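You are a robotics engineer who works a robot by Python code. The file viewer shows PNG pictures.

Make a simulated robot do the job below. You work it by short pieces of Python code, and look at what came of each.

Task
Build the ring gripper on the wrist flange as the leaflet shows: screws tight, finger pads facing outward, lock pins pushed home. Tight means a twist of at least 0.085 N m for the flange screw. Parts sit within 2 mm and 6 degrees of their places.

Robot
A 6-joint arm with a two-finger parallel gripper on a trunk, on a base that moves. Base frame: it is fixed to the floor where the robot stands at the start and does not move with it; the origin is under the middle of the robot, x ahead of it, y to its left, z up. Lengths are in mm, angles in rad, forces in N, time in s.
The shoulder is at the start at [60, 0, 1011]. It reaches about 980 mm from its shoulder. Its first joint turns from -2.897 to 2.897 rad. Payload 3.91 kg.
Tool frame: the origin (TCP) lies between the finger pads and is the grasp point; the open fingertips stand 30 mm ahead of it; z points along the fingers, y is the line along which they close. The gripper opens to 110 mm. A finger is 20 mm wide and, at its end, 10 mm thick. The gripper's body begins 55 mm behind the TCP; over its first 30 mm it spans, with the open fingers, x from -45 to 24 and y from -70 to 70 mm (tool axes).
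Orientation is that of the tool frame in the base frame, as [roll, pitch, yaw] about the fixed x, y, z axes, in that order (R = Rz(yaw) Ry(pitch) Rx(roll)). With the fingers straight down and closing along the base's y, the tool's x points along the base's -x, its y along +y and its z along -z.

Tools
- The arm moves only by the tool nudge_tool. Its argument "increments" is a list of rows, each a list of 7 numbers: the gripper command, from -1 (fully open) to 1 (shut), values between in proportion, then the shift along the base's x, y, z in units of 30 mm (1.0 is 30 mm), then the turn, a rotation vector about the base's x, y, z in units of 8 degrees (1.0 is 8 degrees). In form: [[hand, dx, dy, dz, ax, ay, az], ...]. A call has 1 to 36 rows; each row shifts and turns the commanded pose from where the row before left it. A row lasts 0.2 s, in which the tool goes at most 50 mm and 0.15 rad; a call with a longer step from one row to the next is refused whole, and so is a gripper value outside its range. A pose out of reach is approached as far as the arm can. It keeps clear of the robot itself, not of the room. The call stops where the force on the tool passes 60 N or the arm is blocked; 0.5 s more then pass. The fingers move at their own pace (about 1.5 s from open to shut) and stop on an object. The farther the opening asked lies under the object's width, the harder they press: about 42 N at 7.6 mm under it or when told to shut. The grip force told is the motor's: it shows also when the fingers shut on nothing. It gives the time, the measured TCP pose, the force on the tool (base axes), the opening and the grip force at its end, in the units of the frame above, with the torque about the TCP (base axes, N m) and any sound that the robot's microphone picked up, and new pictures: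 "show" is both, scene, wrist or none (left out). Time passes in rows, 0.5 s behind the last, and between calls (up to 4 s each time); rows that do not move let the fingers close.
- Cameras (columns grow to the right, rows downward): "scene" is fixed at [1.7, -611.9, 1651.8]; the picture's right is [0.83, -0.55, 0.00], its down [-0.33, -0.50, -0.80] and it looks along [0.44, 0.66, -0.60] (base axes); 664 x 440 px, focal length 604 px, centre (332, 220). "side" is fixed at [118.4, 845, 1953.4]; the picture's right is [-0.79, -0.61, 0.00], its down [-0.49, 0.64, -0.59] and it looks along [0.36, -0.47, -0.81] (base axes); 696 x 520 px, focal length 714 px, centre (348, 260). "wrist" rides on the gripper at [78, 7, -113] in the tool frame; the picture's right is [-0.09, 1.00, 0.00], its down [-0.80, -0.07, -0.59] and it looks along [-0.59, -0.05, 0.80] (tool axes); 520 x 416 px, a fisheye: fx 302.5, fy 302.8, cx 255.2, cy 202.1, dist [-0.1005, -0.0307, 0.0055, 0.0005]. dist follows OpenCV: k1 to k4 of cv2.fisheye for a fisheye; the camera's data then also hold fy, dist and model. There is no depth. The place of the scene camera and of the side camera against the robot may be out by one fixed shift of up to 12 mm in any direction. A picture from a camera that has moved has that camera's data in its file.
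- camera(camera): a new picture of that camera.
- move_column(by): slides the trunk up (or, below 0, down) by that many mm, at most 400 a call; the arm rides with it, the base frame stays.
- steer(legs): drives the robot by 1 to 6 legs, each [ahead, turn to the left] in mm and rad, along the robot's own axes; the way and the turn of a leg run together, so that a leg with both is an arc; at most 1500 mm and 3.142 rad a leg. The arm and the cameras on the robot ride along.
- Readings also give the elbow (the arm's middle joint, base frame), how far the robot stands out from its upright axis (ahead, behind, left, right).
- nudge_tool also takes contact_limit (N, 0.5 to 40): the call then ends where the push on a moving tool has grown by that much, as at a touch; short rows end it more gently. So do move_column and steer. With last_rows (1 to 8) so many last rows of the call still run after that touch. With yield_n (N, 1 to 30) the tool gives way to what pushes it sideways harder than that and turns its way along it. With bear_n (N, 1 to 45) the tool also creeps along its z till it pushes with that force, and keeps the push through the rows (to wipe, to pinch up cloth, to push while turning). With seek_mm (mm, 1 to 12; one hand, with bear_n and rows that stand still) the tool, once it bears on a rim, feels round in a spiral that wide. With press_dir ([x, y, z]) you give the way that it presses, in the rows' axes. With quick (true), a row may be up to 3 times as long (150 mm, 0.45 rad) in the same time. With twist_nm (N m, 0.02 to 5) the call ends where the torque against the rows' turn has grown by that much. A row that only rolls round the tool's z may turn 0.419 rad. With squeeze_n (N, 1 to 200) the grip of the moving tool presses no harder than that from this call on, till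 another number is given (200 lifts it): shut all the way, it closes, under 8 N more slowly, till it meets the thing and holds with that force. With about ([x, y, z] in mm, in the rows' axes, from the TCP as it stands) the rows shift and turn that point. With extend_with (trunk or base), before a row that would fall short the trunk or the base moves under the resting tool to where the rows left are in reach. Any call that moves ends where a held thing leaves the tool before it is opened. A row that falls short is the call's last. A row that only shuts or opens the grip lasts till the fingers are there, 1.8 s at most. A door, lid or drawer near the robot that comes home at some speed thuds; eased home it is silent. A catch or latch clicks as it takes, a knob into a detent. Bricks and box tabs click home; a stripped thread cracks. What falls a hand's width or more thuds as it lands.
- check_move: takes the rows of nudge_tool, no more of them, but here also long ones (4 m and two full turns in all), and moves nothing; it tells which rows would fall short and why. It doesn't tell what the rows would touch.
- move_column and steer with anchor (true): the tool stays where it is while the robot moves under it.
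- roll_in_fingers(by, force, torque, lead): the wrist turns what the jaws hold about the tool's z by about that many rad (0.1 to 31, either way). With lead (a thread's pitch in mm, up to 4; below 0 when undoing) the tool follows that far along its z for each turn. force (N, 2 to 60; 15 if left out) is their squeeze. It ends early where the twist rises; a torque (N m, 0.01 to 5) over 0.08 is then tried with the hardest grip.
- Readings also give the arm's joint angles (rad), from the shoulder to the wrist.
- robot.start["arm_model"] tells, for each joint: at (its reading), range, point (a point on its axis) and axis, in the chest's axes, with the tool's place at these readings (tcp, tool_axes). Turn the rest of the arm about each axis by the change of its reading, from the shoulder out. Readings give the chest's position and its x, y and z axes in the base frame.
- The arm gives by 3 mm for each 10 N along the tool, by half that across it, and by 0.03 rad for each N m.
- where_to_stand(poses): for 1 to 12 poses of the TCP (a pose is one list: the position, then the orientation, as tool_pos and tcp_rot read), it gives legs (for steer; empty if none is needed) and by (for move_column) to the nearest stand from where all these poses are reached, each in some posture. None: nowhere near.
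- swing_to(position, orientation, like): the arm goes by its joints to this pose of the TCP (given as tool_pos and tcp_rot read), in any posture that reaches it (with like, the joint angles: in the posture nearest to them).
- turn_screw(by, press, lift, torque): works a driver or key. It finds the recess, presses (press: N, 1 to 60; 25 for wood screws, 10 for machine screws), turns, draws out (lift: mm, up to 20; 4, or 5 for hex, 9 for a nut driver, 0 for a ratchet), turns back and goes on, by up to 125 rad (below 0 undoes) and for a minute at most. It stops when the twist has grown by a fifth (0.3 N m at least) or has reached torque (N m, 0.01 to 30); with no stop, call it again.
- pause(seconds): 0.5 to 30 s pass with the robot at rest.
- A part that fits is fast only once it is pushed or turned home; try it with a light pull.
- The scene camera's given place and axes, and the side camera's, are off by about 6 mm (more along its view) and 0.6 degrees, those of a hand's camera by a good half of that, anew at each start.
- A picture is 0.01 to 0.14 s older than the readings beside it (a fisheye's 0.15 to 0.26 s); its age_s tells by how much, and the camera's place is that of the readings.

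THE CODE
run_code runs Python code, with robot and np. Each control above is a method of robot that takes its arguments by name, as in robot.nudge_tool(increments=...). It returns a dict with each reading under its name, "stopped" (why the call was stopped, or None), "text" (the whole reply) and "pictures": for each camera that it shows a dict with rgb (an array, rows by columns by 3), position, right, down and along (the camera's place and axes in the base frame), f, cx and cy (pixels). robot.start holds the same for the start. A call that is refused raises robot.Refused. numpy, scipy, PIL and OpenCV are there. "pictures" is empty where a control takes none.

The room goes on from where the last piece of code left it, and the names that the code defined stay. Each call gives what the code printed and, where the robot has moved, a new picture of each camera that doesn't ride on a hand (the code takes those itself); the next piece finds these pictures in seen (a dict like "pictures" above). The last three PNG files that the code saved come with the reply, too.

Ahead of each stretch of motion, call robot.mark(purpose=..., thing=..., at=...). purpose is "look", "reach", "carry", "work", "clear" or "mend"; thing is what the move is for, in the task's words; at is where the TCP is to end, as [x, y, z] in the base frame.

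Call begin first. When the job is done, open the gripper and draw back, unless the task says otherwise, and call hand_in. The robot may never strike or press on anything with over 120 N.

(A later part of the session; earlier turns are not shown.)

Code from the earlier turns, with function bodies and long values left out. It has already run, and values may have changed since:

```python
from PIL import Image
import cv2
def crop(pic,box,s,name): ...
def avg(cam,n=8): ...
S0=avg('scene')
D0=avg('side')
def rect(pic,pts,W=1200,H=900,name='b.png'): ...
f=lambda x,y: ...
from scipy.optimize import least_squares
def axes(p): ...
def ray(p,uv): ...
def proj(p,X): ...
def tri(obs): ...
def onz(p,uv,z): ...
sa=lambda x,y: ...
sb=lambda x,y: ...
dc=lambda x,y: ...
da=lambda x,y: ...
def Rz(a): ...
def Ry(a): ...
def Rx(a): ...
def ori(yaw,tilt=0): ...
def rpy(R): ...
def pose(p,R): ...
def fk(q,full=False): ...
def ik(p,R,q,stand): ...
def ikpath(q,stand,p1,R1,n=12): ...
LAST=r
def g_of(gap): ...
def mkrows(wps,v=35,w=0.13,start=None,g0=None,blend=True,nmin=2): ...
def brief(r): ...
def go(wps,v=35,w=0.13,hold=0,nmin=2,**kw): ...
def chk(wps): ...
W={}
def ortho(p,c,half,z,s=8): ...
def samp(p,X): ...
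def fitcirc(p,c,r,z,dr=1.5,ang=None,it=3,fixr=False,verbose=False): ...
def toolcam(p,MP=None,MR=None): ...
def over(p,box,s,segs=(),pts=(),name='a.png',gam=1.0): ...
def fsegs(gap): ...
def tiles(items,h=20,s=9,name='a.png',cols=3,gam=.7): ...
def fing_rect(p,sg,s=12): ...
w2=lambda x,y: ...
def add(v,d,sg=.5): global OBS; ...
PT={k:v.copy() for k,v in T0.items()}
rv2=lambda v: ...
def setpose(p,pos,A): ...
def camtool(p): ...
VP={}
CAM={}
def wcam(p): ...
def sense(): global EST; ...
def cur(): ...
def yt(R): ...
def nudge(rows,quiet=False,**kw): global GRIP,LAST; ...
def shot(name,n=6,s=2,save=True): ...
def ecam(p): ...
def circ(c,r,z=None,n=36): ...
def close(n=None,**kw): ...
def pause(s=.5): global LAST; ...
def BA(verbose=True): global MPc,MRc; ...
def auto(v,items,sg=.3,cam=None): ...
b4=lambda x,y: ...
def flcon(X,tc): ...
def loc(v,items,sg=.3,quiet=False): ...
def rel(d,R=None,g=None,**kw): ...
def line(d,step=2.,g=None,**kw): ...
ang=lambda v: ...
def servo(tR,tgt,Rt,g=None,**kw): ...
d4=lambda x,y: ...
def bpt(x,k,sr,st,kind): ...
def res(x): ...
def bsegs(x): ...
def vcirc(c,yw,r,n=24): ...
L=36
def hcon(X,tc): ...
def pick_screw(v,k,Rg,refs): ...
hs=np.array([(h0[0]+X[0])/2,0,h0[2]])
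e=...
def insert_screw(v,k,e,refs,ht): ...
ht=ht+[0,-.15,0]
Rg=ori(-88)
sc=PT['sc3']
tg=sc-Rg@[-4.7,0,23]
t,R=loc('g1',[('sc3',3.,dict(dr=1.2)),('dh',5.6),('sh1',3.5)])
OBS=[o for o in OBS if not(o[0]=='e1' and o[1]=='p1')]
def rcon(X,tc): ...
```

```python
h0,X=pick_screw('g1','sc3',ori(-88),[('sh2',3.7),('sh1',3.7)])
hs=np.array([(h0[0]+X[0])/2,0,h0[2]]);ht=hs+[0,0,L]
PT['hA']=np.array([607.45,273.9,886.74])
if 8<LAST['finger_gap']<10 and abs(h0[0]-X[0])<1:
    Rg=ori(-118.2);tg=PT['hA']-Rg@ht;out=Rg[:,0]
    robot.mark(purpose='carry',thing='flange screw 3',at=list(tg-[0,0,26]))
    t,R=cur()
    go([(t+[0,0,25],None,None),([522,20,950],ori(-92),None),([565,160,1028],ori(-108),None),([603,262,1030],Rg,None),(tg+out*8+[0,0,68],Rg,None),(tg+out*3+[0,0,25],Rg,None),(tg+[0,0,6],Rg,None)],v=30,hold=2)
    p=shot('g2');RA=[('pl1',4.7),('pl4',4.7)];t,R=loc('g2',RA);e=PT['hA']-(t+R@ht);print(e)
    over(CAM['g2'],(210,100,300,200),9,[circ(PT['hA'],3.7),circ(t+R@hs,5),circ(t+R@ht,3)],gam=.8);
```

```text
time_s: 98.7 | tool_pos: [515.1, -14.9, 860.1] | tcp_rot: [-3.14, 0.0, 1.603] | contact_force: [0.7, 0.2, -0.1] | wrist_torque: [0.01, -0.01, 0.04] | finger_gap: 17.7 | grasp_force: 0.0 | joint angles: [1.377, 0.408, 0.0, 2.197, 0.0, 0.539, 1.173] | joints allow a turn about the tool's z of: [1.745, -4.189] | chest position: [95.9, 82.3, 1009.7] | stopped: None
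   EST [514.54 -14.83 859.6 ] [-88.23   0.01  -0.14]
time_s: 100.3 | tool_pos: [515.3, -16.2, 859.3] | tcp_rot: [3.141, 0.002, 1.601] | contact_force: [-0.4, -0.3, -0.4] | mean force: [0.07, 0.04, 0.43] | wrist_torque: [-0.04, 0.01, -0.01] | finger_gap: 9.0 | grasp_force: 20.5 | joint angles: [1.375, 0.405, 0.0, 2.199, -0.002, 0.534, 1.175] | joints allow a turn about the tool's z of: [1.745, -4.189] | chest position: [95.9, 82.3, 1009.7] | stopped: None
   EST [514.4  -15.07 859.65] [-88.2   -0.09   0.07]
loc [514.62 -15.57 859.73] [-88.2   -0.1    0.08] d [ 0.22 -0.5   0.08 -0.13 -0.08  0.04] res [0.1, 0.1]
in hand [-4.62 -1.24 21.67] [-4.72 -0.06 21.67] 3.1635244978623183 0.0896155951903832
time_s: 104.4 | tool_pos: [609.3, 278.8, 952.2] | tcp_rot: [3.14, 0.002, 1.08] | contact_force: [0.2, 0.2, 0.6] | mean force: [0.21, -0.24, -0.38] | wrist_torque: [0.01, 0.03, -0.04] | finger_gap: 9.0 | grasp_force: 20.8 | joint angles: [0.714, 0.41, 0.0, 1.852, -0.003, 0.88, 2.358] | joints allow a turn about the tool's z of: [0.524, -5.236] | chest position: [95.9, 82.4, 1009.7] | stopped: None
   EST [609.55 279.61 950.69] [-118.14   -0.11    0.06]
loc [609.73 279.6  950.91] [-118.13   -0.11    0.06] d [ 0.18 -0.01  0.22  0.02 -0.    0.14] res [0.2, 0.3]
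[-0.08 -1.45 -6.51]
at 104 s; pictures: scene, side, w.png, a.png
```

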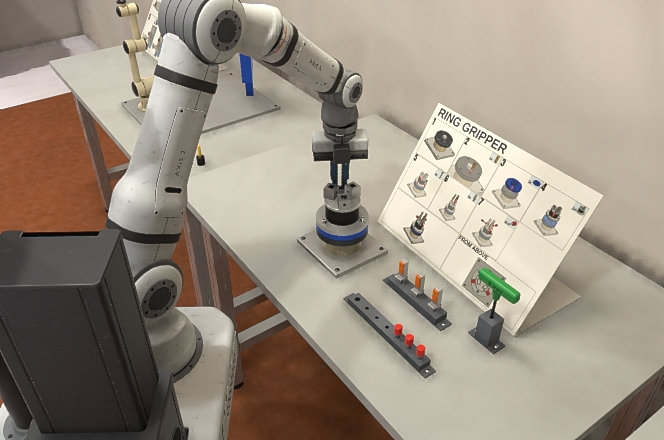

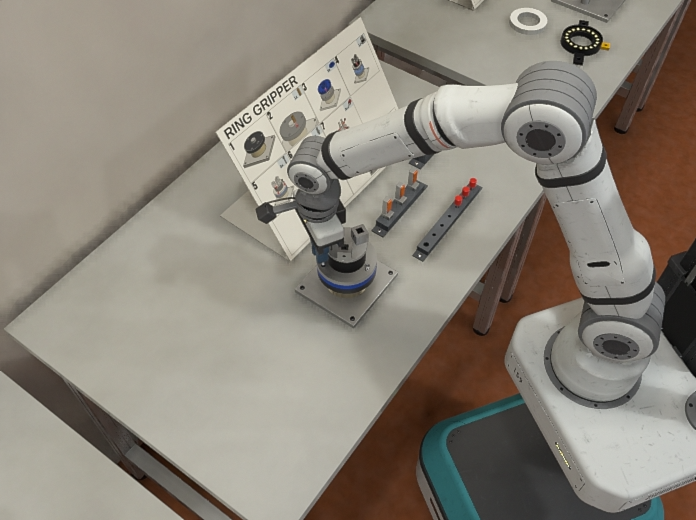

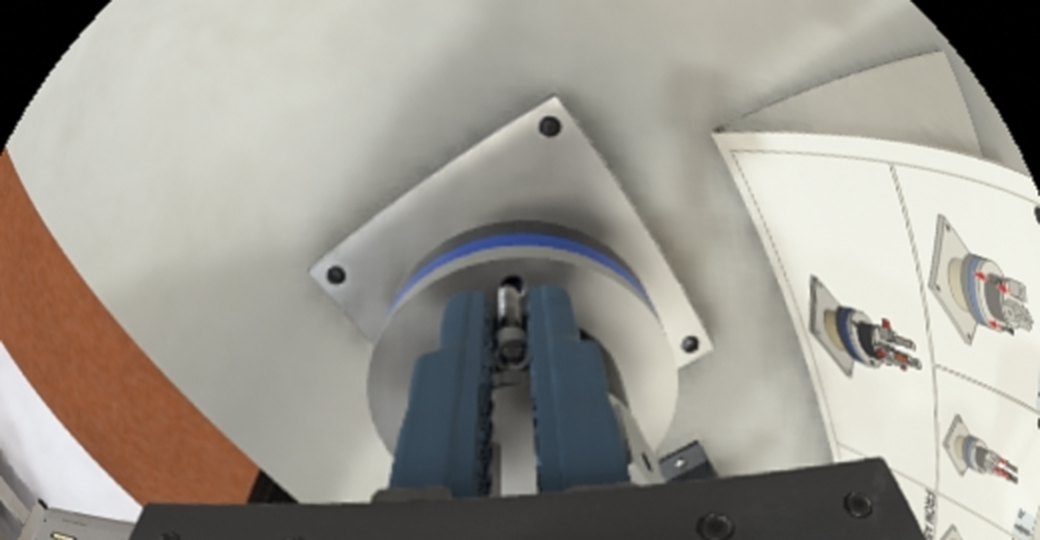

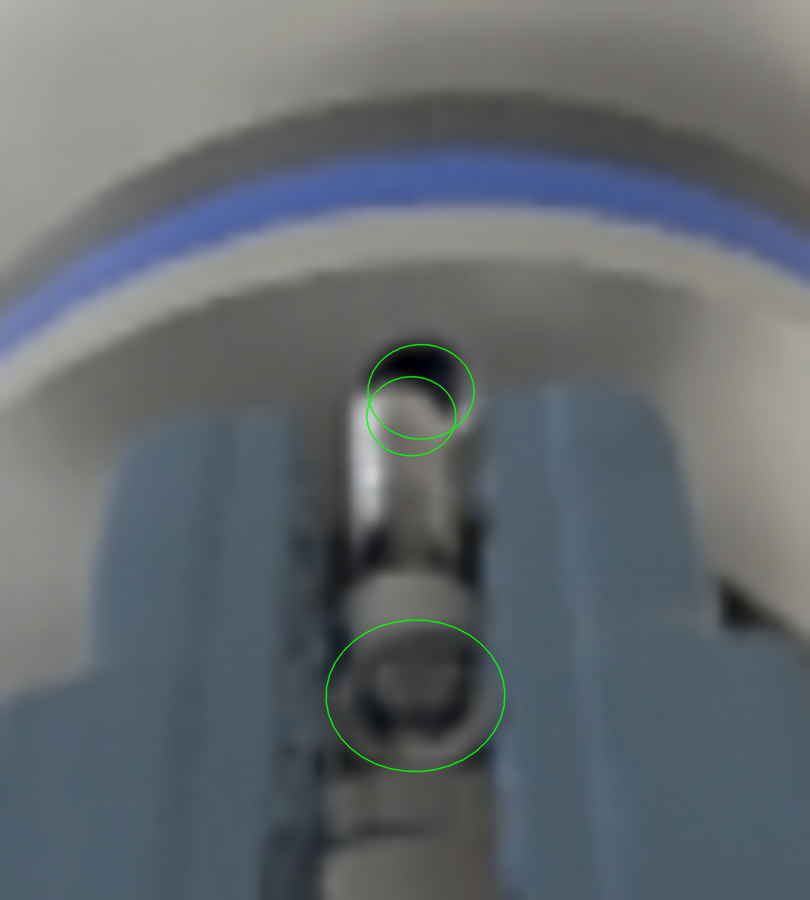

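```python
RA=[('pl1',4.7),('pl4',4.7),('pl3',4.7)]
auto('g2',RA)
ht=hs+[-.2,-.55,L];t,R=loc('g2',RA);e=PT['hA']-(t+R@ht);print(e)
insert_screw('g2','hA',e,RA,ht)
```

```text
g2 pl1 [0.23 0.1 ] r 4.60 e 0.08
  g2 pl4 [-0.22 -0.08] r 4.61 e 0.13
  g2 pl3 [-0.39  0.34] r 4.76 e 0.15
loc [609.82 279.62 951.11] [-118.11   -0.12    0.08] d [ 0.27  0.01  0.42 -0.13 -0.16  0.48] res [0.2, 0.2, 0.3]
[ 0.4  -1.54 -6.71]
loc [610.13 277.01 946.97] [-118.09   -0.08    0.09] d [ 0.19  0.34  0.26  0.16 -0.14  0.28] res [0.1, 0.4, 0.2]
[ 0.06  1.05 -2.56]
time_s: 108.8 | tool_pos: [608.9, 278.0, 917.8] | tcp_rot: [3.14, 0.002, 1.08] | contact_force: [0.7, -0.8, 1.3] | wrist_torque: [-0.05, 0.01, -0.03] | finger_gap: 8.9 | grasp_force: 20.6 | joint angles: [0.717, 0.457, 0.0, 1.881, -0.003, 0.803, 2.354] | joints allow a turn about the tool's z of: [0.524, -5.236] | chest position: [95.9, 82.4, 1009.7] | stopped in row 14: the force on the tool changed by as much as was asked; the commanded pose now lies on the row's line, as far along as the tool got | stopped: stopped in row 14: the force on the tool changed by as much as was asked; the commanded pose now lies on the row's line, as far along as the tool got
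   EST [609.61 278.07 917.53] [-118.05   -0.08    0.04]
loc [609.96 278.03 917.83] [-118.03   -0.08    0.06] d [ 0.35 -0.04  0.31 -0.23 -0.23  0.43] res [0.1, 0.1, 0.2]
head top [607.77 273.87 896.17]
at 109 s; pictures: scene, side, a.png
```

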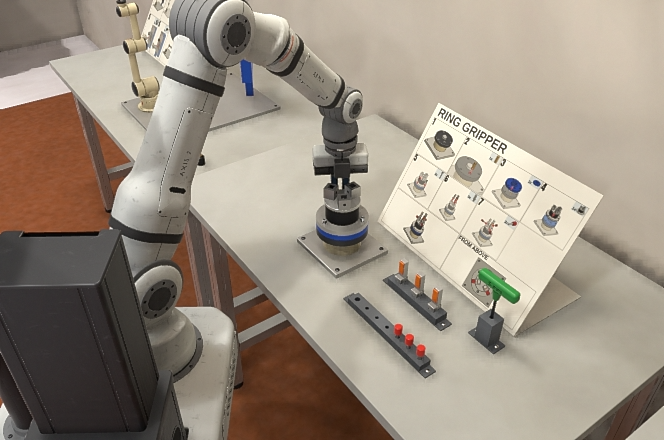

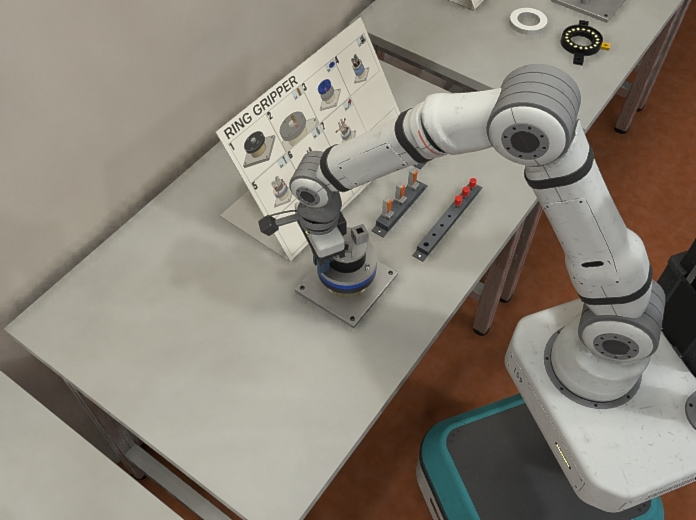

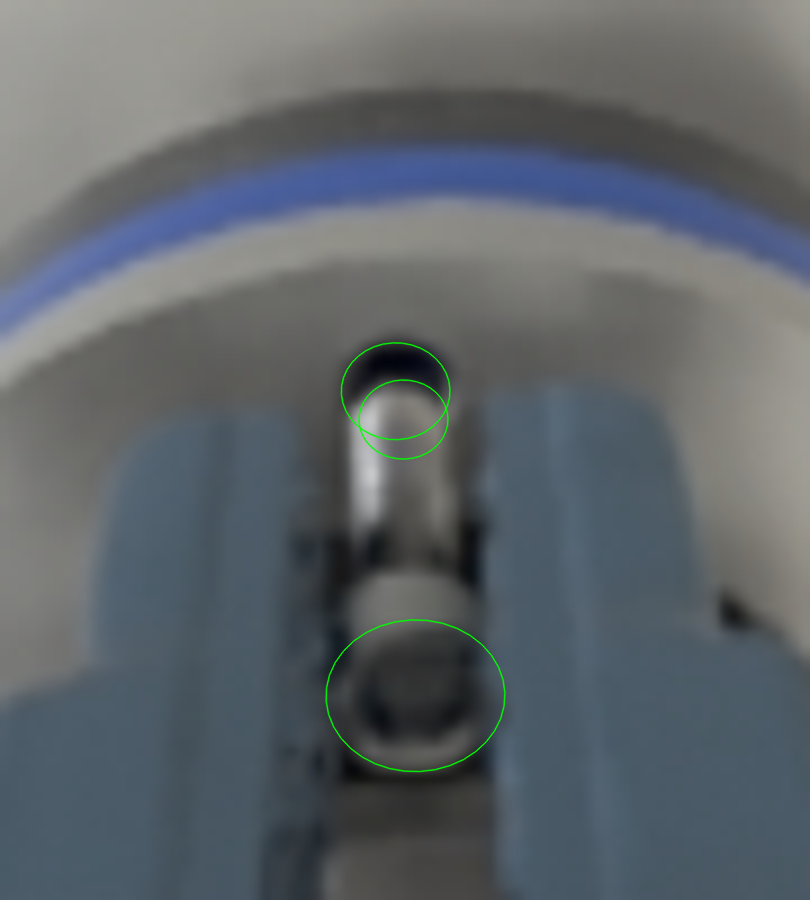

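```python
print(PT['k1'],PT['k2'],PT['kh'])
robot.mark(purpose='clear',thing='flange screw 3',at=[614,286,1000])
nudge([[g_of(17),0,0,0,0,0,0]],quiet=True)
kc=(PT['k1']+PT['k2'])/2;Rg=ori(-88)
robot.mark(purpose='reach',thing='hex key',at=[kc[0],kc[1],942])
t,R=cur()
go([(t+R[:,0]*5+[0,0,14],None,None),(t+R[:,0]*6+[0,0,70],None,g_of(17)),([616,255,1008],ori(-115),g_of(45)),([650,-80,1008],ori(-92),None),([kc[0],kc[1],996],Rg,None)],hold=2)
p=shot('k1');cam=ecam(p)
over(cam,(170,20,350,250),4.5,[circ(PT['kh'],3)],[PT['k1'],PT['k2']],gam=.8)
a=over(CAM['S'],(465,255,530,360),8,[],[PT['k1'],PT['k2'],PT['kh']],name=None);b=over(CAM['D'],(395,80,460,185),8,[],[PT['k1'],PT['k2'],PT['kh']],name=None)
Image.fromarray(np.hstack([a,b])).save('b.png')
```

```text
[656.57 -99.34 939.28] [ 659.54 -171.81  939.89] [ 658.14 -135.97  857.8 ]
time_s: 113.4 | tool_pos: [656.9, -134.0, 997.1] | tcp_rot: [3.139, 0.0, 1.605] | contact_force: [-0.5, 0.4, -0.1] | mean force: [-0.34, -0.33, -0.16] | wrist_torque: [0.04, 0.01, -0.02] | finger_gap: 45.0 | grasp_force: 0.1 | joint angles: [1.478, 0.56, 0.0, 1.463, 0.002, 1.115, 1.066] | joints allow a turn about the tool's z of: [1.92, -4.014] | chest position: [96.0, 82.3, 1009.7] | stopped: None
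   EST [ 657.62 -134.58  996.57] [-88.05   0.03   0.19]
at 113 s; pictures: scene, side, w.png, a.png, b.png
```

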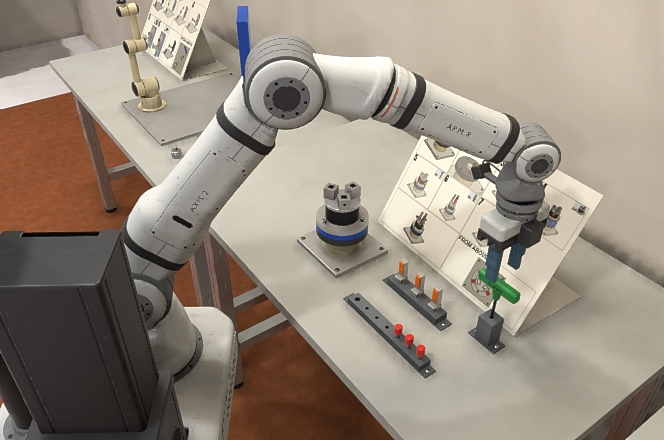

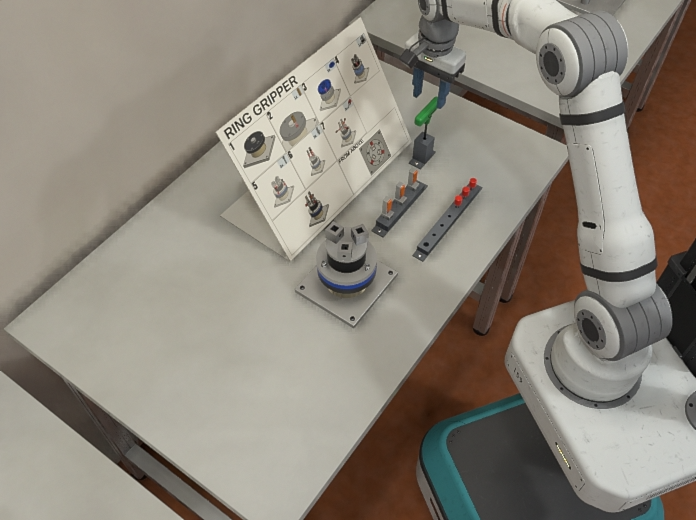

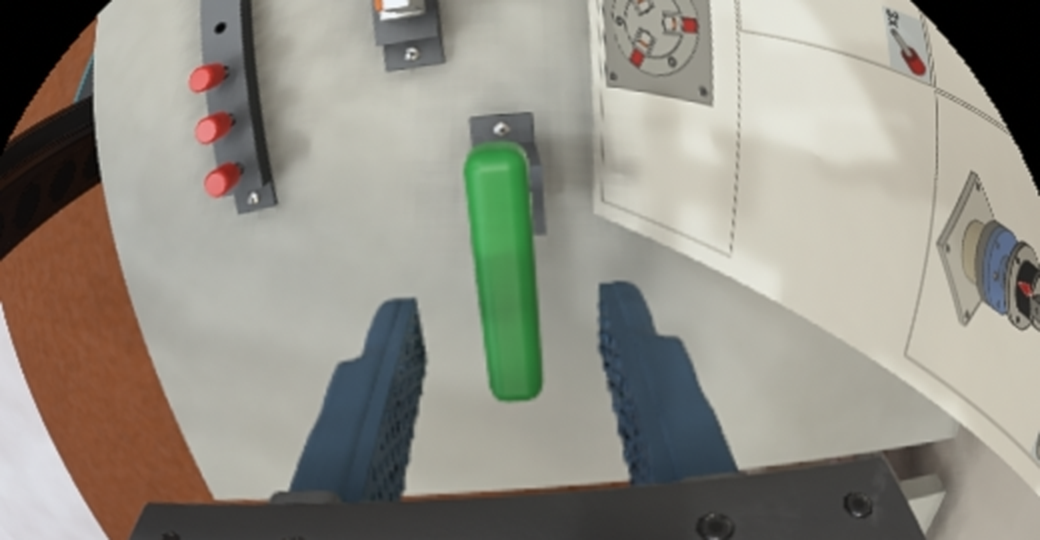

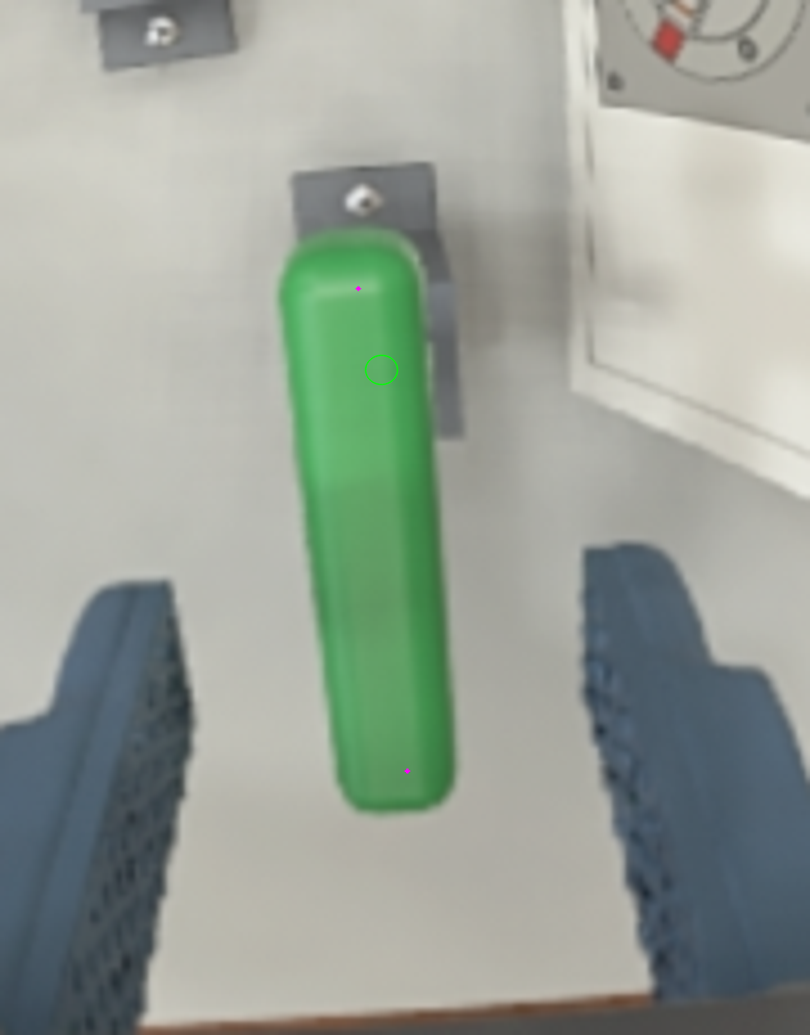

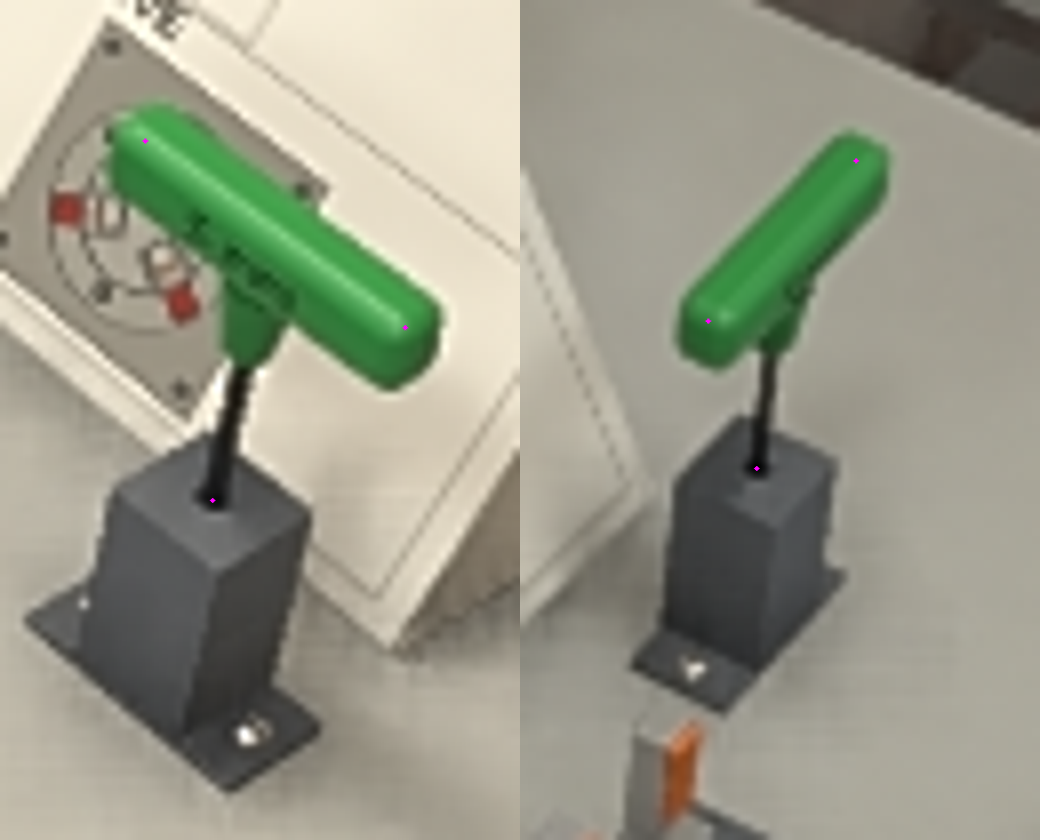

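```python
def contour(p,chan,box,thr=.5,s=6):
    a=np.asarray(p['rgb'],np.float32)[box[1]:box[3],box[0]:box[2]]
    a=cv2.resize(a,None,fx=s,fy=s,interpolation=cv2.INTER_CUBIC)
    m=chan(a);top=cv2.dilate(m,np.ones((3*s+1,3*s+1)));mask=((m>thr*top)&(top>.35*m.max())).astype(np.uint8)
    cs,_=cv2.findContours(mask,cv2.RETR_EXTERNAL,cv2.CHAIN_APPROX_NONE)
    off=.5 if p.get('model')=='fisheye' else 0
    return [(c[:,0]+.5)/s+box[:2]-off for c in sorted(cs,key=cv2.contourArea,reverse=True)]
green=lambda a:a[...,1]-(a[...,0]+a[...,2])/2
red=lambda a:a[...,0]-(a[...,1]+a[...,2])/2
add('k1',{'r3':w2(253,197),'r4':w2(412,53.5),'r5':w2(501.5,129),'sh3':w2(220,28)},.5)
add('S',{'r3':sb(586,756),'r4':sb(681,477),'r6':sb(999,609)},.4);add('D',{'r5':da(340,470)},.4);add('e1',{'r4':w2(197,39)},.6);add('g1',{'r5':w2(829,454)},.7)
PT['sh3']=np.r_[PT['sc3'][:2],815];PT['r6']=onz(CAM['S'],sb(999,609),803)
def r2con(X,tc): return [(X['r1'][2]-X['r%d'%i][2])/.3 for i in(3,4,5,6)]+list((X['sh3']+X['sh1']-2*X['sh2'])/.1)
EXTRA=[flcon,hcon,rcon,r2con]
BA(False);print(VP['k1'][0],[ (k,PT[k]) for k in('r3','r4','r5','r6','kh')],(PT['r5']+PT['r6'])/2)
cs={'S':contour(S0,green,(470,260,528,310))[0],'D':contour(D0,green,(408,90,448,132))[0],'k1':contour(W['k1'],green,(220,60,290,210))[0]}
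th=np.radians(np.arange(0,360,10));DD=np.stack([np.cos(th),np.sin(th)],1)
ii=np.arange(300)+.5;ph=np.arccos(1-2*ii/300);tt=np.pi*(1+5**.5)*ii;SPH=np.stack([np.cos(tt)*np.sin(ph),np.sin(tt)*np.sin(ph),np.cos(ph)],1)
SG=np.array([[a,b,c] for a in(1,-1) for b in(1,-1) for c in(1,-1)])
def hbox(x): return x[:3]+((SG*(x[4:7]-x[7]))[:,None]+x[7]*SPH[None]).reshape(-1,3)@(Rz(x[3])@Rx(x[8])).T
use={'S':~((np.degrees(th)>75)&(np.degrees(th)<165)),'D':~((np.degrees(th)>15)&(np.degrees(th)<95)),'k1':np.ones(36,bool)}
def res(x):
    X=hbox(x);return np.concatenate([((proj(CAM[v],X)@DD.T).max(0)-(cs[v]@DD.T).max(0))[use[v]] for v in cs]+[[x[8]/.5]])
s=least_squares(res,[657,-135,936,2,9,42,11,5,0],loss='soft_l1',f_scale=.3);KH=s.x;print(KH,np.sqrt((s.fun**2).mean()))
```

```text
cost 61.8 mount [-0.75 -0.9   5.72 -2.03  6.72  0.01 10.15 14.64] [  75.4     5.62 -107.57]
[ 657.95 -134.81  996.54] [('r3', array([ 517.16, -131.6 ,  803.29])), ('r4', array([614.57, -64.61, 803.31])), ('r5', array([ 656.38, -111.17,  803.38])), ('r6', array([ 658.27, -159.24,  803.35])), ('kh', array([ 657.66, -135.49,  858.27]))] [ 657.33 -135.2   803.36]
[ 657.14 -135.06  937.44    1.77    8.82   42.42   10.01    6.56   -0.08] 0.26734227090271023
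at 113 s; pictures: none, as the robot has not moved
```

```python
Rg=ori(-88.2)
servo(VP['k1'],[657.2,-135.15,950],Rg,v=18,hold=2,quiet=True)
def inhand_key(p,z0):
    c=contour(p,green,(205,40,310,250))[0];tc=toolcam(p)
    def f(x): return ((proj(tc,hbox(np.r_[x[:3],90+x[3],KH[4:8],0]))@DD.T).max(0)-(c@DD.T).max(0))[ok]
    ok=np.ones(36,bool) if c[:,1].max()<241 else (DD[:,1]<=0.01)
    s=least_squares(lambda x:np.r_[f(x),(x[2]-z0)/1.5],[0,0,z0,0],loss='soft_l1',f_scale=.3);print('handle in tool',s.x,np.sqrt((s.fun**2).mean()),ok.sum());return s.x
p=shot('k2');x=inhand_key(p,cur()[0][2]-KH[2]);R=cur()[1]
d=R@np.array([x[0]*.8,x[1]*.8,x[2]-6]);rel(d,R=Rg,v=4,hold=2)
p=shot('k3');x=inhand_key(p,cur()[0][2]-KH[2])
```

```text
handle in tool [ 1.3   1.47 13.29  0.25] 0.20625796073273372 19
time_s: 116.2 | tool_pos: [658.4, -135.3, 943.6] | tcp_rot: [-3.14, 0.001, 1.604] | contact_force: [0.2, 0.6, -0.2] | mean force: [-0.08, -0.14, 0.23] | wrist_torque: [0.04, 0.0, 0.01] | finger_gap: 45.0 | grasp_force: 0.0 | joint angles: [1.478, 0.62, 0.0, 1.518, -0.002, 1.005, 1.07] | joints allow a turn about the tool's z of: [1.92, -4.014] | chest position: [96.0, 82.3, 1009.7] | stopped: None
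   EST [ 658.38 -135.35  942.66] [-88.1   -0.05  -0.14]
handle in tool [ 0.98 -0.48  4.56  0.38] 0.2737831053699989 19
at 116 s; pictures: scene, side, w.png
```

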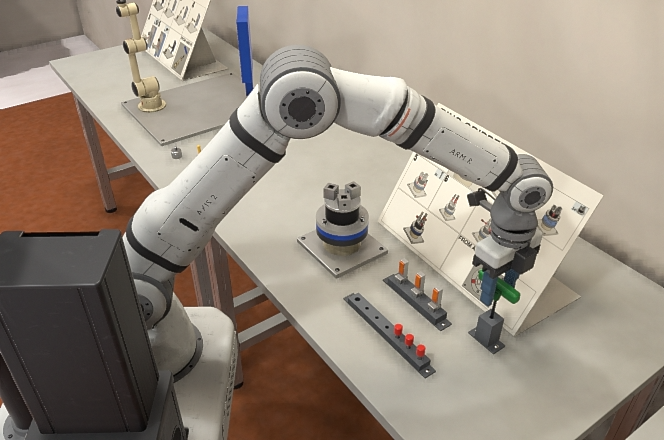

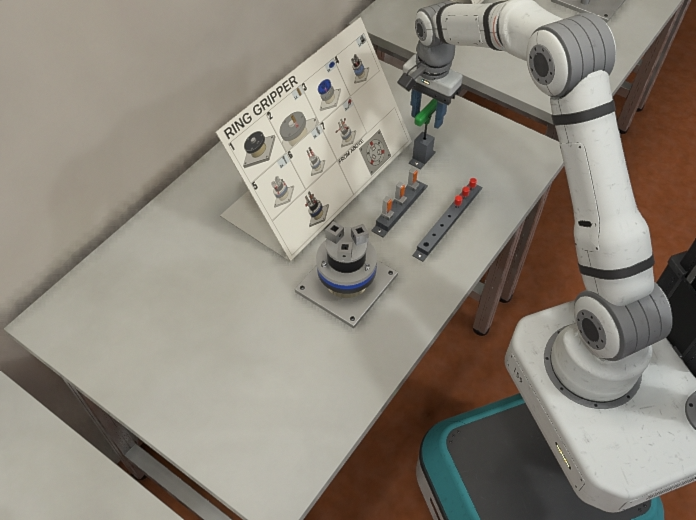

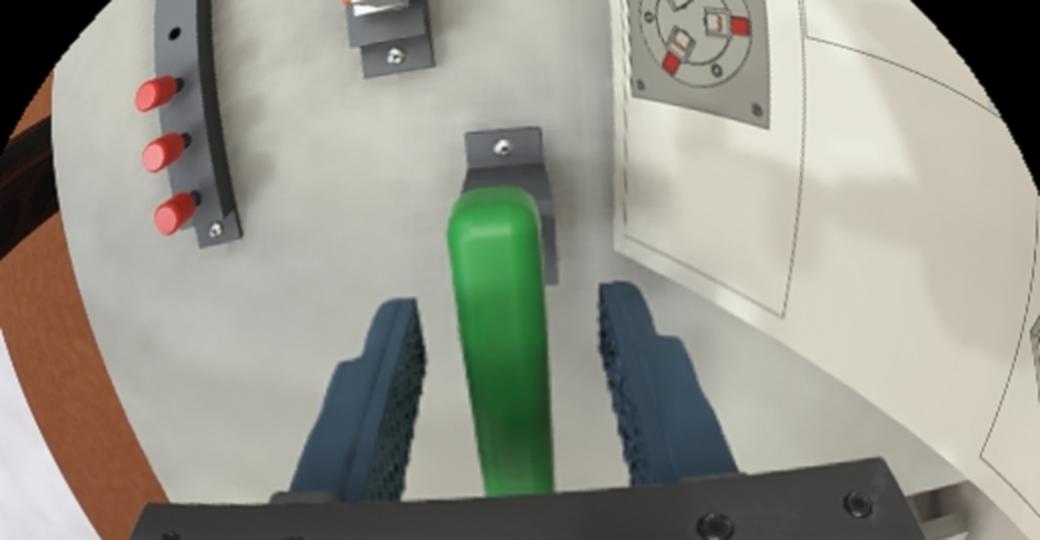

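```python
nudge([[g_of(26),-.3/30,.4/30,0,0,0,0]]+[[1,0,0,0,0,0,0]]*3,squeeze_n=200)
p=shot('k4',save=False);hk=inhand_key(p,cur()[0][2]-KH[2]);KEYPOSE=cur()
robot.mark(purpose='carry',thing='hex key',at=[609.7,193.8,1042])
t,R=cur()
line([0,0,66],9,quiet=False)
p=shot('k5',save=False);x=inhand_key(p,hk[2])
Rk=Rz(58)@KEYPOSE[1]
go([([650,-90,1050],Rz(10)@KEYPOSE[1],None),([615,170,1058],Rk,None),([609.7,193.8,1052],Rk,None)],hold=2)
p=shot('k6');x=inhand_key(p,hk[2])
def fx(name,n=8):
    q=avg({'S':'scene','D':'side'}[name],n);return setpose(q,CAM[name]['position'],axes(CAM[name]))
def both(c,h=30,s=9,segs=(),pts=(),name='b.png',gam=.8):
    ims=[]
    for n in 'SD':
        q=fx(n);u,v=np.round(proj(q,c)).astype(int);ims.append(over(q,np.array((u-h,v-h,u+h,v+h)),s,segs,pts,name=None,gam=gam));print(n,u-h,v-h)
    Image.fromarray(np.hstack(ims)).save(name)
t,R=cur();both(t+R@[0,0,130],pts=[t+R@[0,0,z] for z in(60,100,139)]+[PT['hC']+[0,0,9.6]])
```

```text
time_s: 118.0 | tool_pos: [657.3, -135.2, 942.8] | tcp_rot: [-3.141, 0.0, 1.605] | contact_force: [-0.2, -0.5, 1.5] | mean force: [0.23, 0.43, 1.99] | wrist_torque: [0.07, -0.06, 0.02] | finger_gap: 17.1 | grasp_force: 41.6 | joint angles: [1.478, 0.62, 0.0, 1.518, 0.002, 1.005, 1.068] | joints allow a turn about the tool's z of: [1.92, -4.014] | chest position: [95.8, 82.4, 1009.7] | stopped: None
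   EST [ 658.14 -135.01  942.98] [-88.07   0.07  -0.07]
handle in tool [-17.41  -3.59  74.35   0.58] 8.272510749612838 36
time_s: 120.0 | tool_pos: [658.3, -135.7, 1007.7] | tcp_rot: [-3.139, 0.002, 1.605] | contact_force: [-0.8, -0.8, -0.5] | wrist_torque: [-0.02, -0.03, 0.01] | finger_gap: 17.1 | grasp_force: 41.9 | joint angles: [1.478, 0.552, 0.0, 1.445, -0.002, 1.147, 1.07] | joints allow a turn about the tool's z of: [1.92, -4.014] | chest position: [95.9, 82.3, 1009.7] | stopped: None
   EST [ 657.37 -134.8  1007.67] [-88.13  -0.02  -0.22]
handle in tool [-17.74  -3.68  74.36   0.63] 3.4043309061560634 36
time_s: 123.0 | tool_pos: [609.3, 194.5, 1051.7] | tcp_rot: [3.137, -0.002, 2.616] | contact_force: [0.8, 0.4, -0.5] | mean force: [0.23, 0.19, -0.9] | wrist_torque: [-0.02, -0.01, 0.02] | finger_gap: 17.1 | grasp_force: 42.1 | joint angles: [0.888, 0.255, 0.0, 1.778, 0.005, 1.107, 0.646] | joints allow a turn about the tool's z of: [2.269, -3.665] | chest position: [95.8, 82.3, 1009.7] | stopped: None
   EST [ 609.22  194.05 1052.14] [-30.14   0.09   0.25]
handle in tool [-17.12  -9.42  73.86  13.29] 4.187040251888287 19
S 333 177
D 319 196
at 123 s; pictures: scene, side, w.png, b.png
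```

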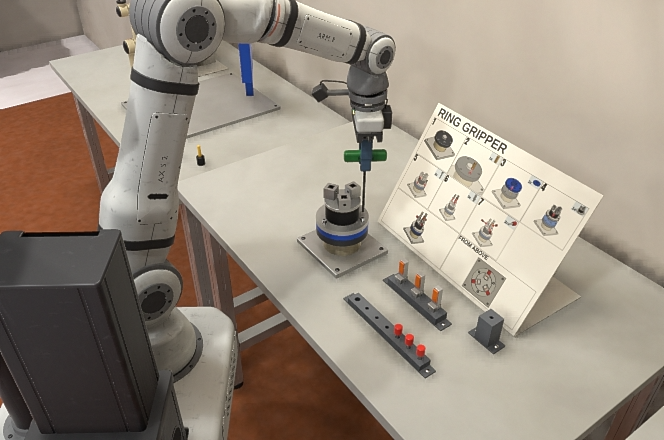

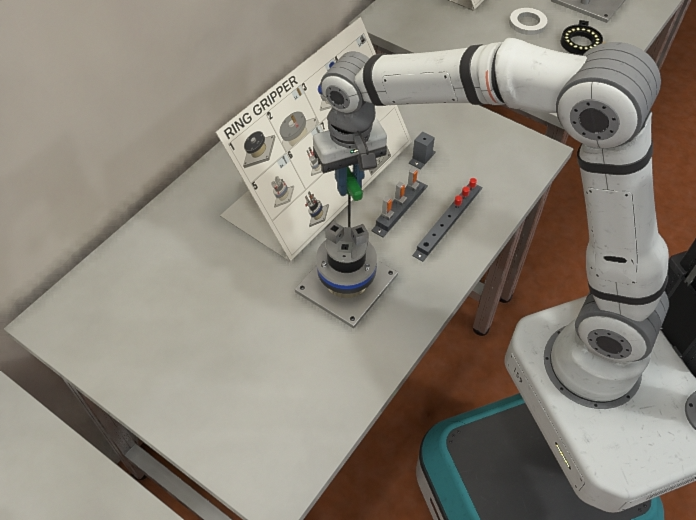

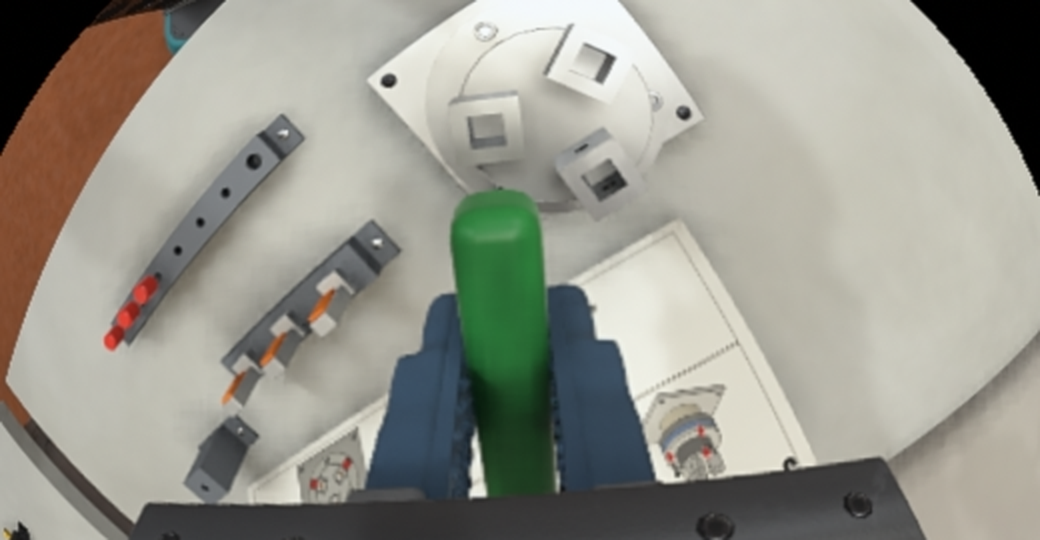

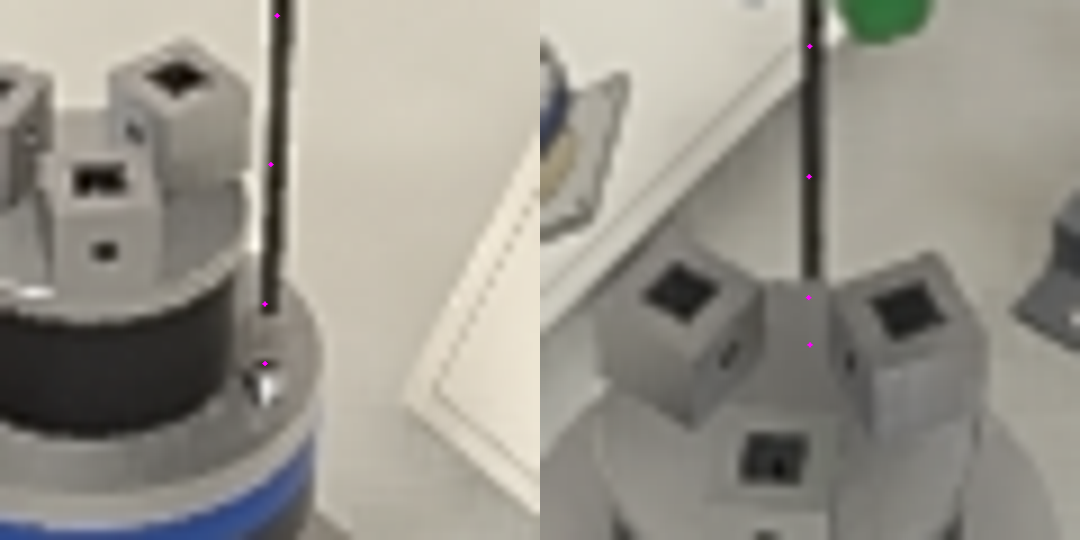

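```python
def inhand_key(p,z0):
    c=contour(p,green,(205,40,310,170))[0];tc=toolcam(p);ok=DD[:,1]<=-0.1
    def f(x): return ((proj(tc,hbox(np.r_[x[:3],90,KH[4:8],0]))@DD.T).max(0)-(c@DD.T).max(0))[ok]
    s=least_squares(lambda x:np.r_[f(x),(x[2]-z0)/.3],[0,0,z0],loss='soft_l1',f_scale=.3);print('handle in tool',s.x,np.sqrt((s.fun**2).mean()));return s.x
for v in('k3','k4','k5','k6'): inhand_key(W[v],5.4)
t,R=loc('k6',[('pl2',4.7),('pl4',4.7),('dh',5.6),('sh1',3.5),('sh2',3.5)])
def shaft(t,R,zs=(55,65,75,85,95,105)):
    A=[];b=[]
    for n in 'SD':
        q=fx(n);rt=np.array(q['right']);u=np.linspace(-7,7,57);o=[]
        for z in zs:
            I=np.mean([samp(q,t+R@[0,0,z+dz]+u[:,None]*rt).mean(1) for dz in(-4,-2,0,2,4)],0)
            i=I.argmin();l=(I[:6].mean()+I[i])/2;r_=(I[-6:].mean()+I[i])/2
            a=i
            while a>0 and I[a]<l:a-=1
            c=i
            while c<56 and I[c]<r_:c+=1
            o.append((np.interp(l,[I[a+1],I[a]],[u[a+1],u[a]])+np.interp(r_,[I[c-1],I[c]],[u[c-1],u[c]]))/2)
        print(n,np.array(o));d=t-q['position'];nn=np.cross(d,[0,0,1]);nn/=np.linalg.norm(nn);A.append(nn[:2]);b.append(np.median(o)*(nn@rt))
    d=np.linalg.solve(A,b);print('offset',d,'in tool',R.T@np.r_[d,0]);return d
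shaft(t,R)
q=fx('S');c=PT['hC']+[0,0,9.6];u,v=np.round(proj(q,c)).astype(int)
over(q,np.array((u-50,v-25,u+15,v+15)),16,[circ(c,5),circ(c,5,c[2]-6),circ(PT['hB']+[0,0,9.6],5),circ(PT['fO'],56,886.8),circ(t+R@[0,0,139],2.7)]);
```

```text
handle in tool [ 0.77 -0.27  5.38] 0.2944768466650695
handle in tool [-0.07  0.04  5.39] 0.26895929302251204
handle in tool [-0.14  0.03  5.39] 0.2316256571217805
handle in tool [-0.09  0.04  5.39] 0.2570408811866731
loc [ 608.98  193.85 1052.46] [-30.16   0.1    0.2 ] d [-0.24 -0.2   0.31 -0.68  0.65 -0.24] res [0.1, 0.1, 0.1, 0.1, 0.2]
S [1.22 1.4  1.21 1.51 1.58 1.63]
D [ 0.03  0.3  -0.1   0.22  0.29  0.2 ]
offset [ 0.78 -1.36] in tool [-1.36 -0.79 -0.01]
at 123 s; pictures: a.png
```

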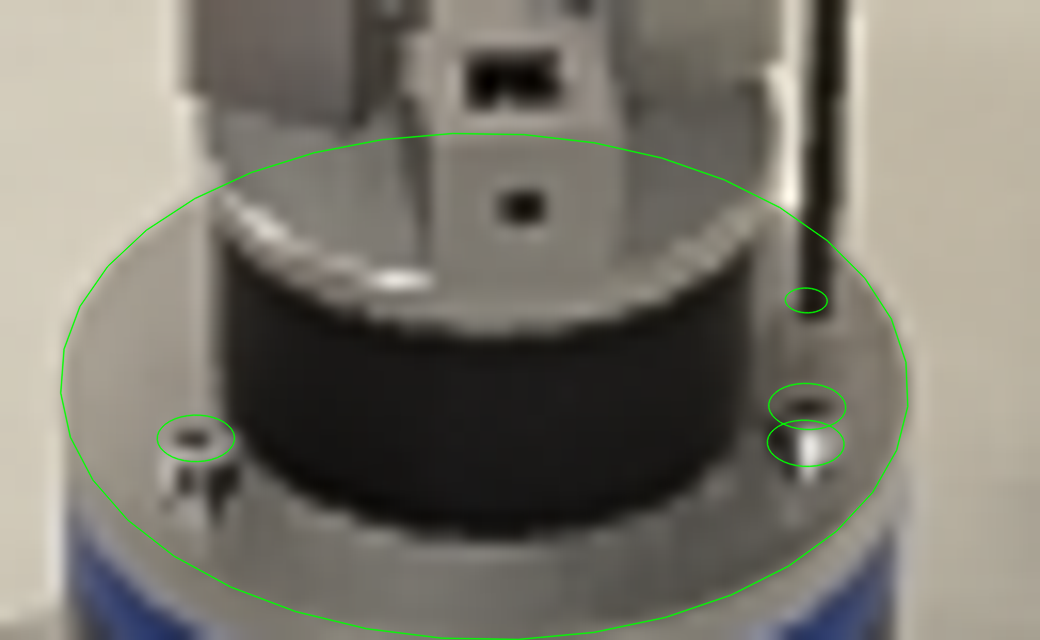

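```python
kt=np.array([-.6,-.3,139.5]);head=lambda k:PT['h'+k]+[0,0,9.6]
e=head('C')+[0,0,5]-(t+R@kt);print(e)
rel(e,v=6,hold=2)
shot('k7',save=False);KR=[('pl2',4.7),('pl4',4.7),('dh',5.6),('sh1',3.5)];t,R=loc('k7',KR);print(t+R@kt-head('C'))
def screw(**kw):
    global LAST
    LAST=robot.turn_screw(**kw);sense();brief(LAST);print('   EST',EST[0],yt(EST[1]),'tip',EST[0]+EST[1]@kt)
robot.mark(purpose='work',thing='flange screw 1',at=list(map(float,head('C')+[0,0,132])))
screw(by=35,press=10,lift=5,torque=0.16)
both(head('C'),h=22,s=12,segs=[circ(head('C'),5),circ(head('C')-[0,0,3.6],5)])
```

```text
[  0.16   0.14 -11.53]
time_s: 124.2 | tool_pos: [612.4, 193.9, 1041.7] | tcp_rot: [3.137, -0.002, 2.615] | contact_force: [-0.7, -0.1, -0.2] | mean force: [0.24, 0.14, -0.8] | wrist_torque: [0.01, -0.02, 0.01] | finger_gap: 17.1 | grasp_force: 41.8 | joint angles: [0.888, 0.267, 0.0, 1.792, 0.005, 1.08, 0.644] | joints allow a turn about the tool's z of: [2.269, -3.665] | chest position: [96.0, 82.4, 1009.7] | stopped: None
   EST [ 611.18  193.84 1041.24] [-30.17   0.07   0.23]
loc [ 610.77  193.98 1041.29] [-30.18   0.12   0.23] d [-0.41  0.15  0.04  0.38  0.72 -0.2 ] res [0.2, 0.1, 0.1, 0.1]
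[1.63 0.08 5.36]
time_s: 179.1 | tool_pos: [608.1, 193.6, 1038.5] | tcp_rot: [3.129, -0.009, 0.869] | contact_force: [-0.1, 0.0, 0.2] | wrist_torque: [-0.01, 0.03, 0.0] | finger_gap: 17.1 | grasp_force: 42.1 | joint angles: [0.883, 0.258, 0.0, 1.815, -0.003, 1.052, 2.4] | chest position: [95.9, 82.4, 1009.7] | turned: 9.495 | stopped: None
   EST [ 608.19  193.71 1037.83] [-130.22    0.57    0.73] tip [609.83 193.37 898.33]
S 340 195
D 327 212
at 179 s; pictures: scene, side, b.png
```

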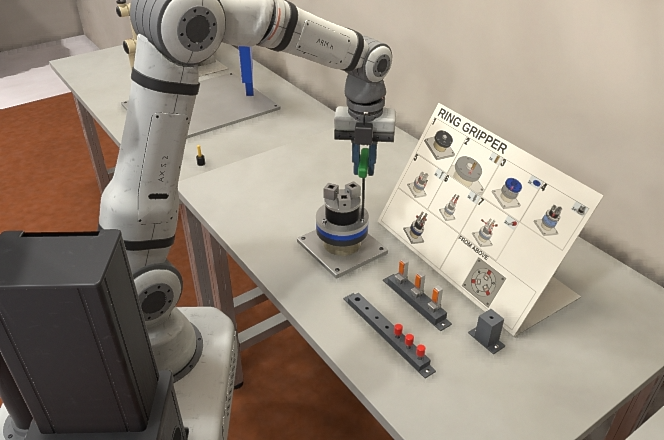

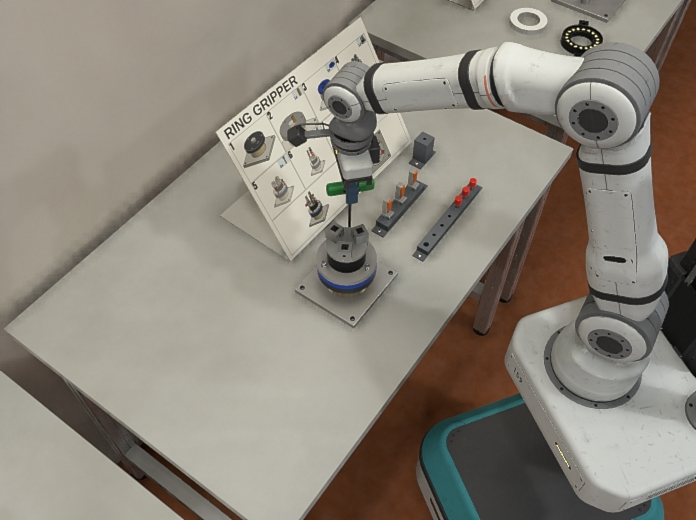

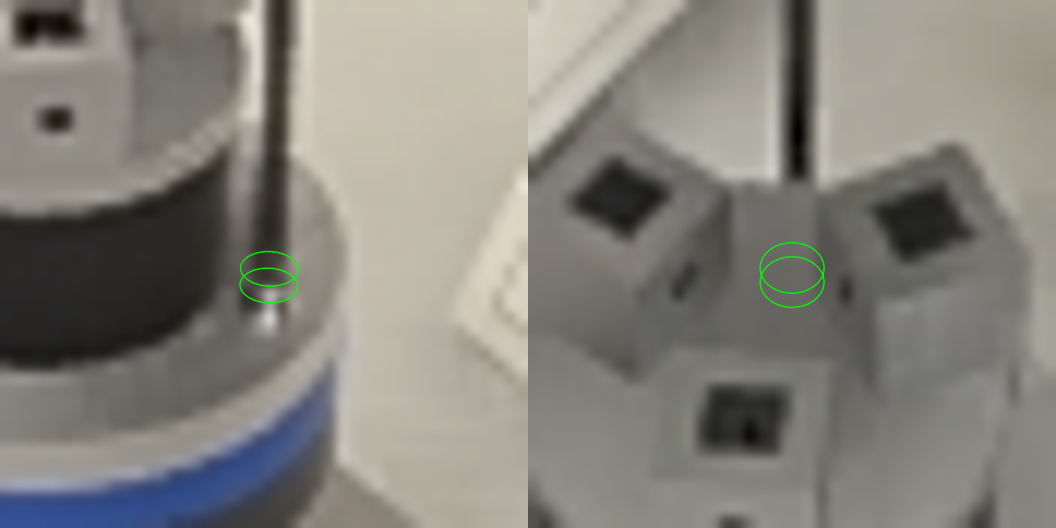

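```python
print(LAST['text'])
def key_over(k,yaw,ztip,**kw):
    Rt=ori(yaw);tgt=np.r_[head(k)[:2],ztip]-Rt@kt
    t,R=cur();y0=yt(R)[0];n=max(1,int(np.ceil(abs(yaw-y0)/90)))
    return go([(t+(tgt-t)*min(1,2*(i+1)/n),ori(y0+(yaw-y0)*(i+1)/n),None) for i in range(n)],w=.145,**kw)
key_over('C',49.8,899.5)
screw(by=25,press=10,lift=5,torque=0.16)
both(head('C'),h=22,s=12,segs=[circ(head('C'),5),circ(head('C')-[0,0,3.6],5)])
```

```text
time_s: 179.1
tool_pos: [608.1, 193.6, 1038.5]
tcp_rot: [3.129, -0.009, 0.869]
contact_force: [-0.1, 0.0, 0.2]
wrist_torque: [-0.01, 0.03, 0.0]
finger_gap: 17.1
grasp_force: 42.1
joint angles: [0.883, 0.258, 0.0, 1.815, -0.003, 1.052, 2.4]
elbow: [263.6, 151.8, 1389.7]
trunk travel left (down, up): [-436.0, 174.0]
robot x, y, heading: [94.6, 84.4, 1.008]
stands out: [468.0, 260.0, 263.0, 432.0]
chest position: [95.9, 82.4, 1009.7]
chest axes: [[0.5326, 0.8464, -0.0001], [-0.8464, 0.5326, 0.0], [0.0, 0.0001, 1.0]]
turned: 9.495
time_s: 184.5 | tool_pos: [607.7, 195.1, 1039.7] | tcp_rot: [-3.14, -0.004, -2.275] | contact_force: [-0.4, -0.2, -1.1] | wrist_torque: [0.02, 0.01, -0.01] | finger_gap: 17.1 | grasp_force: 42.1 | joint angles: [0.881, 0.265, 0.0, 1.799, -0.003, 1.079, -0.737] | joints allow a turn about the tool's z of: [3.665, -2.269] | chest position: [95.9, 82.4, 1009.7] | stopped: None
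   EST [ 607.93  194.88 1039.7 ] [49.66  0.19 -0.09]
time_s: 242.4 | tool_pos: [607.7, 192.5, 1036.3] | tcp_rot: [3.139, -0.014, 0.789] | contact_force: [0.3, -0.4, -0.6] | wrist_torque: [-0.04, -0.04, -0.02] | finger_gap: 17.1 | grasp_force: 42.1 | joint angles: [0.89, 0.26, 0.0, 1.817, 0.007, 1.054, 2.468] | chest position: [96.0, 82.4, 1009.7] | turned: 6.318 | stopped: None
   EST [ 607.57  192.38 1036.43] [-134.82    0.72    0.06] tip [608.27 193.3  896.94]
S 340 195
D 327 212
at 242 s; pictures: scene, side, b.png
```

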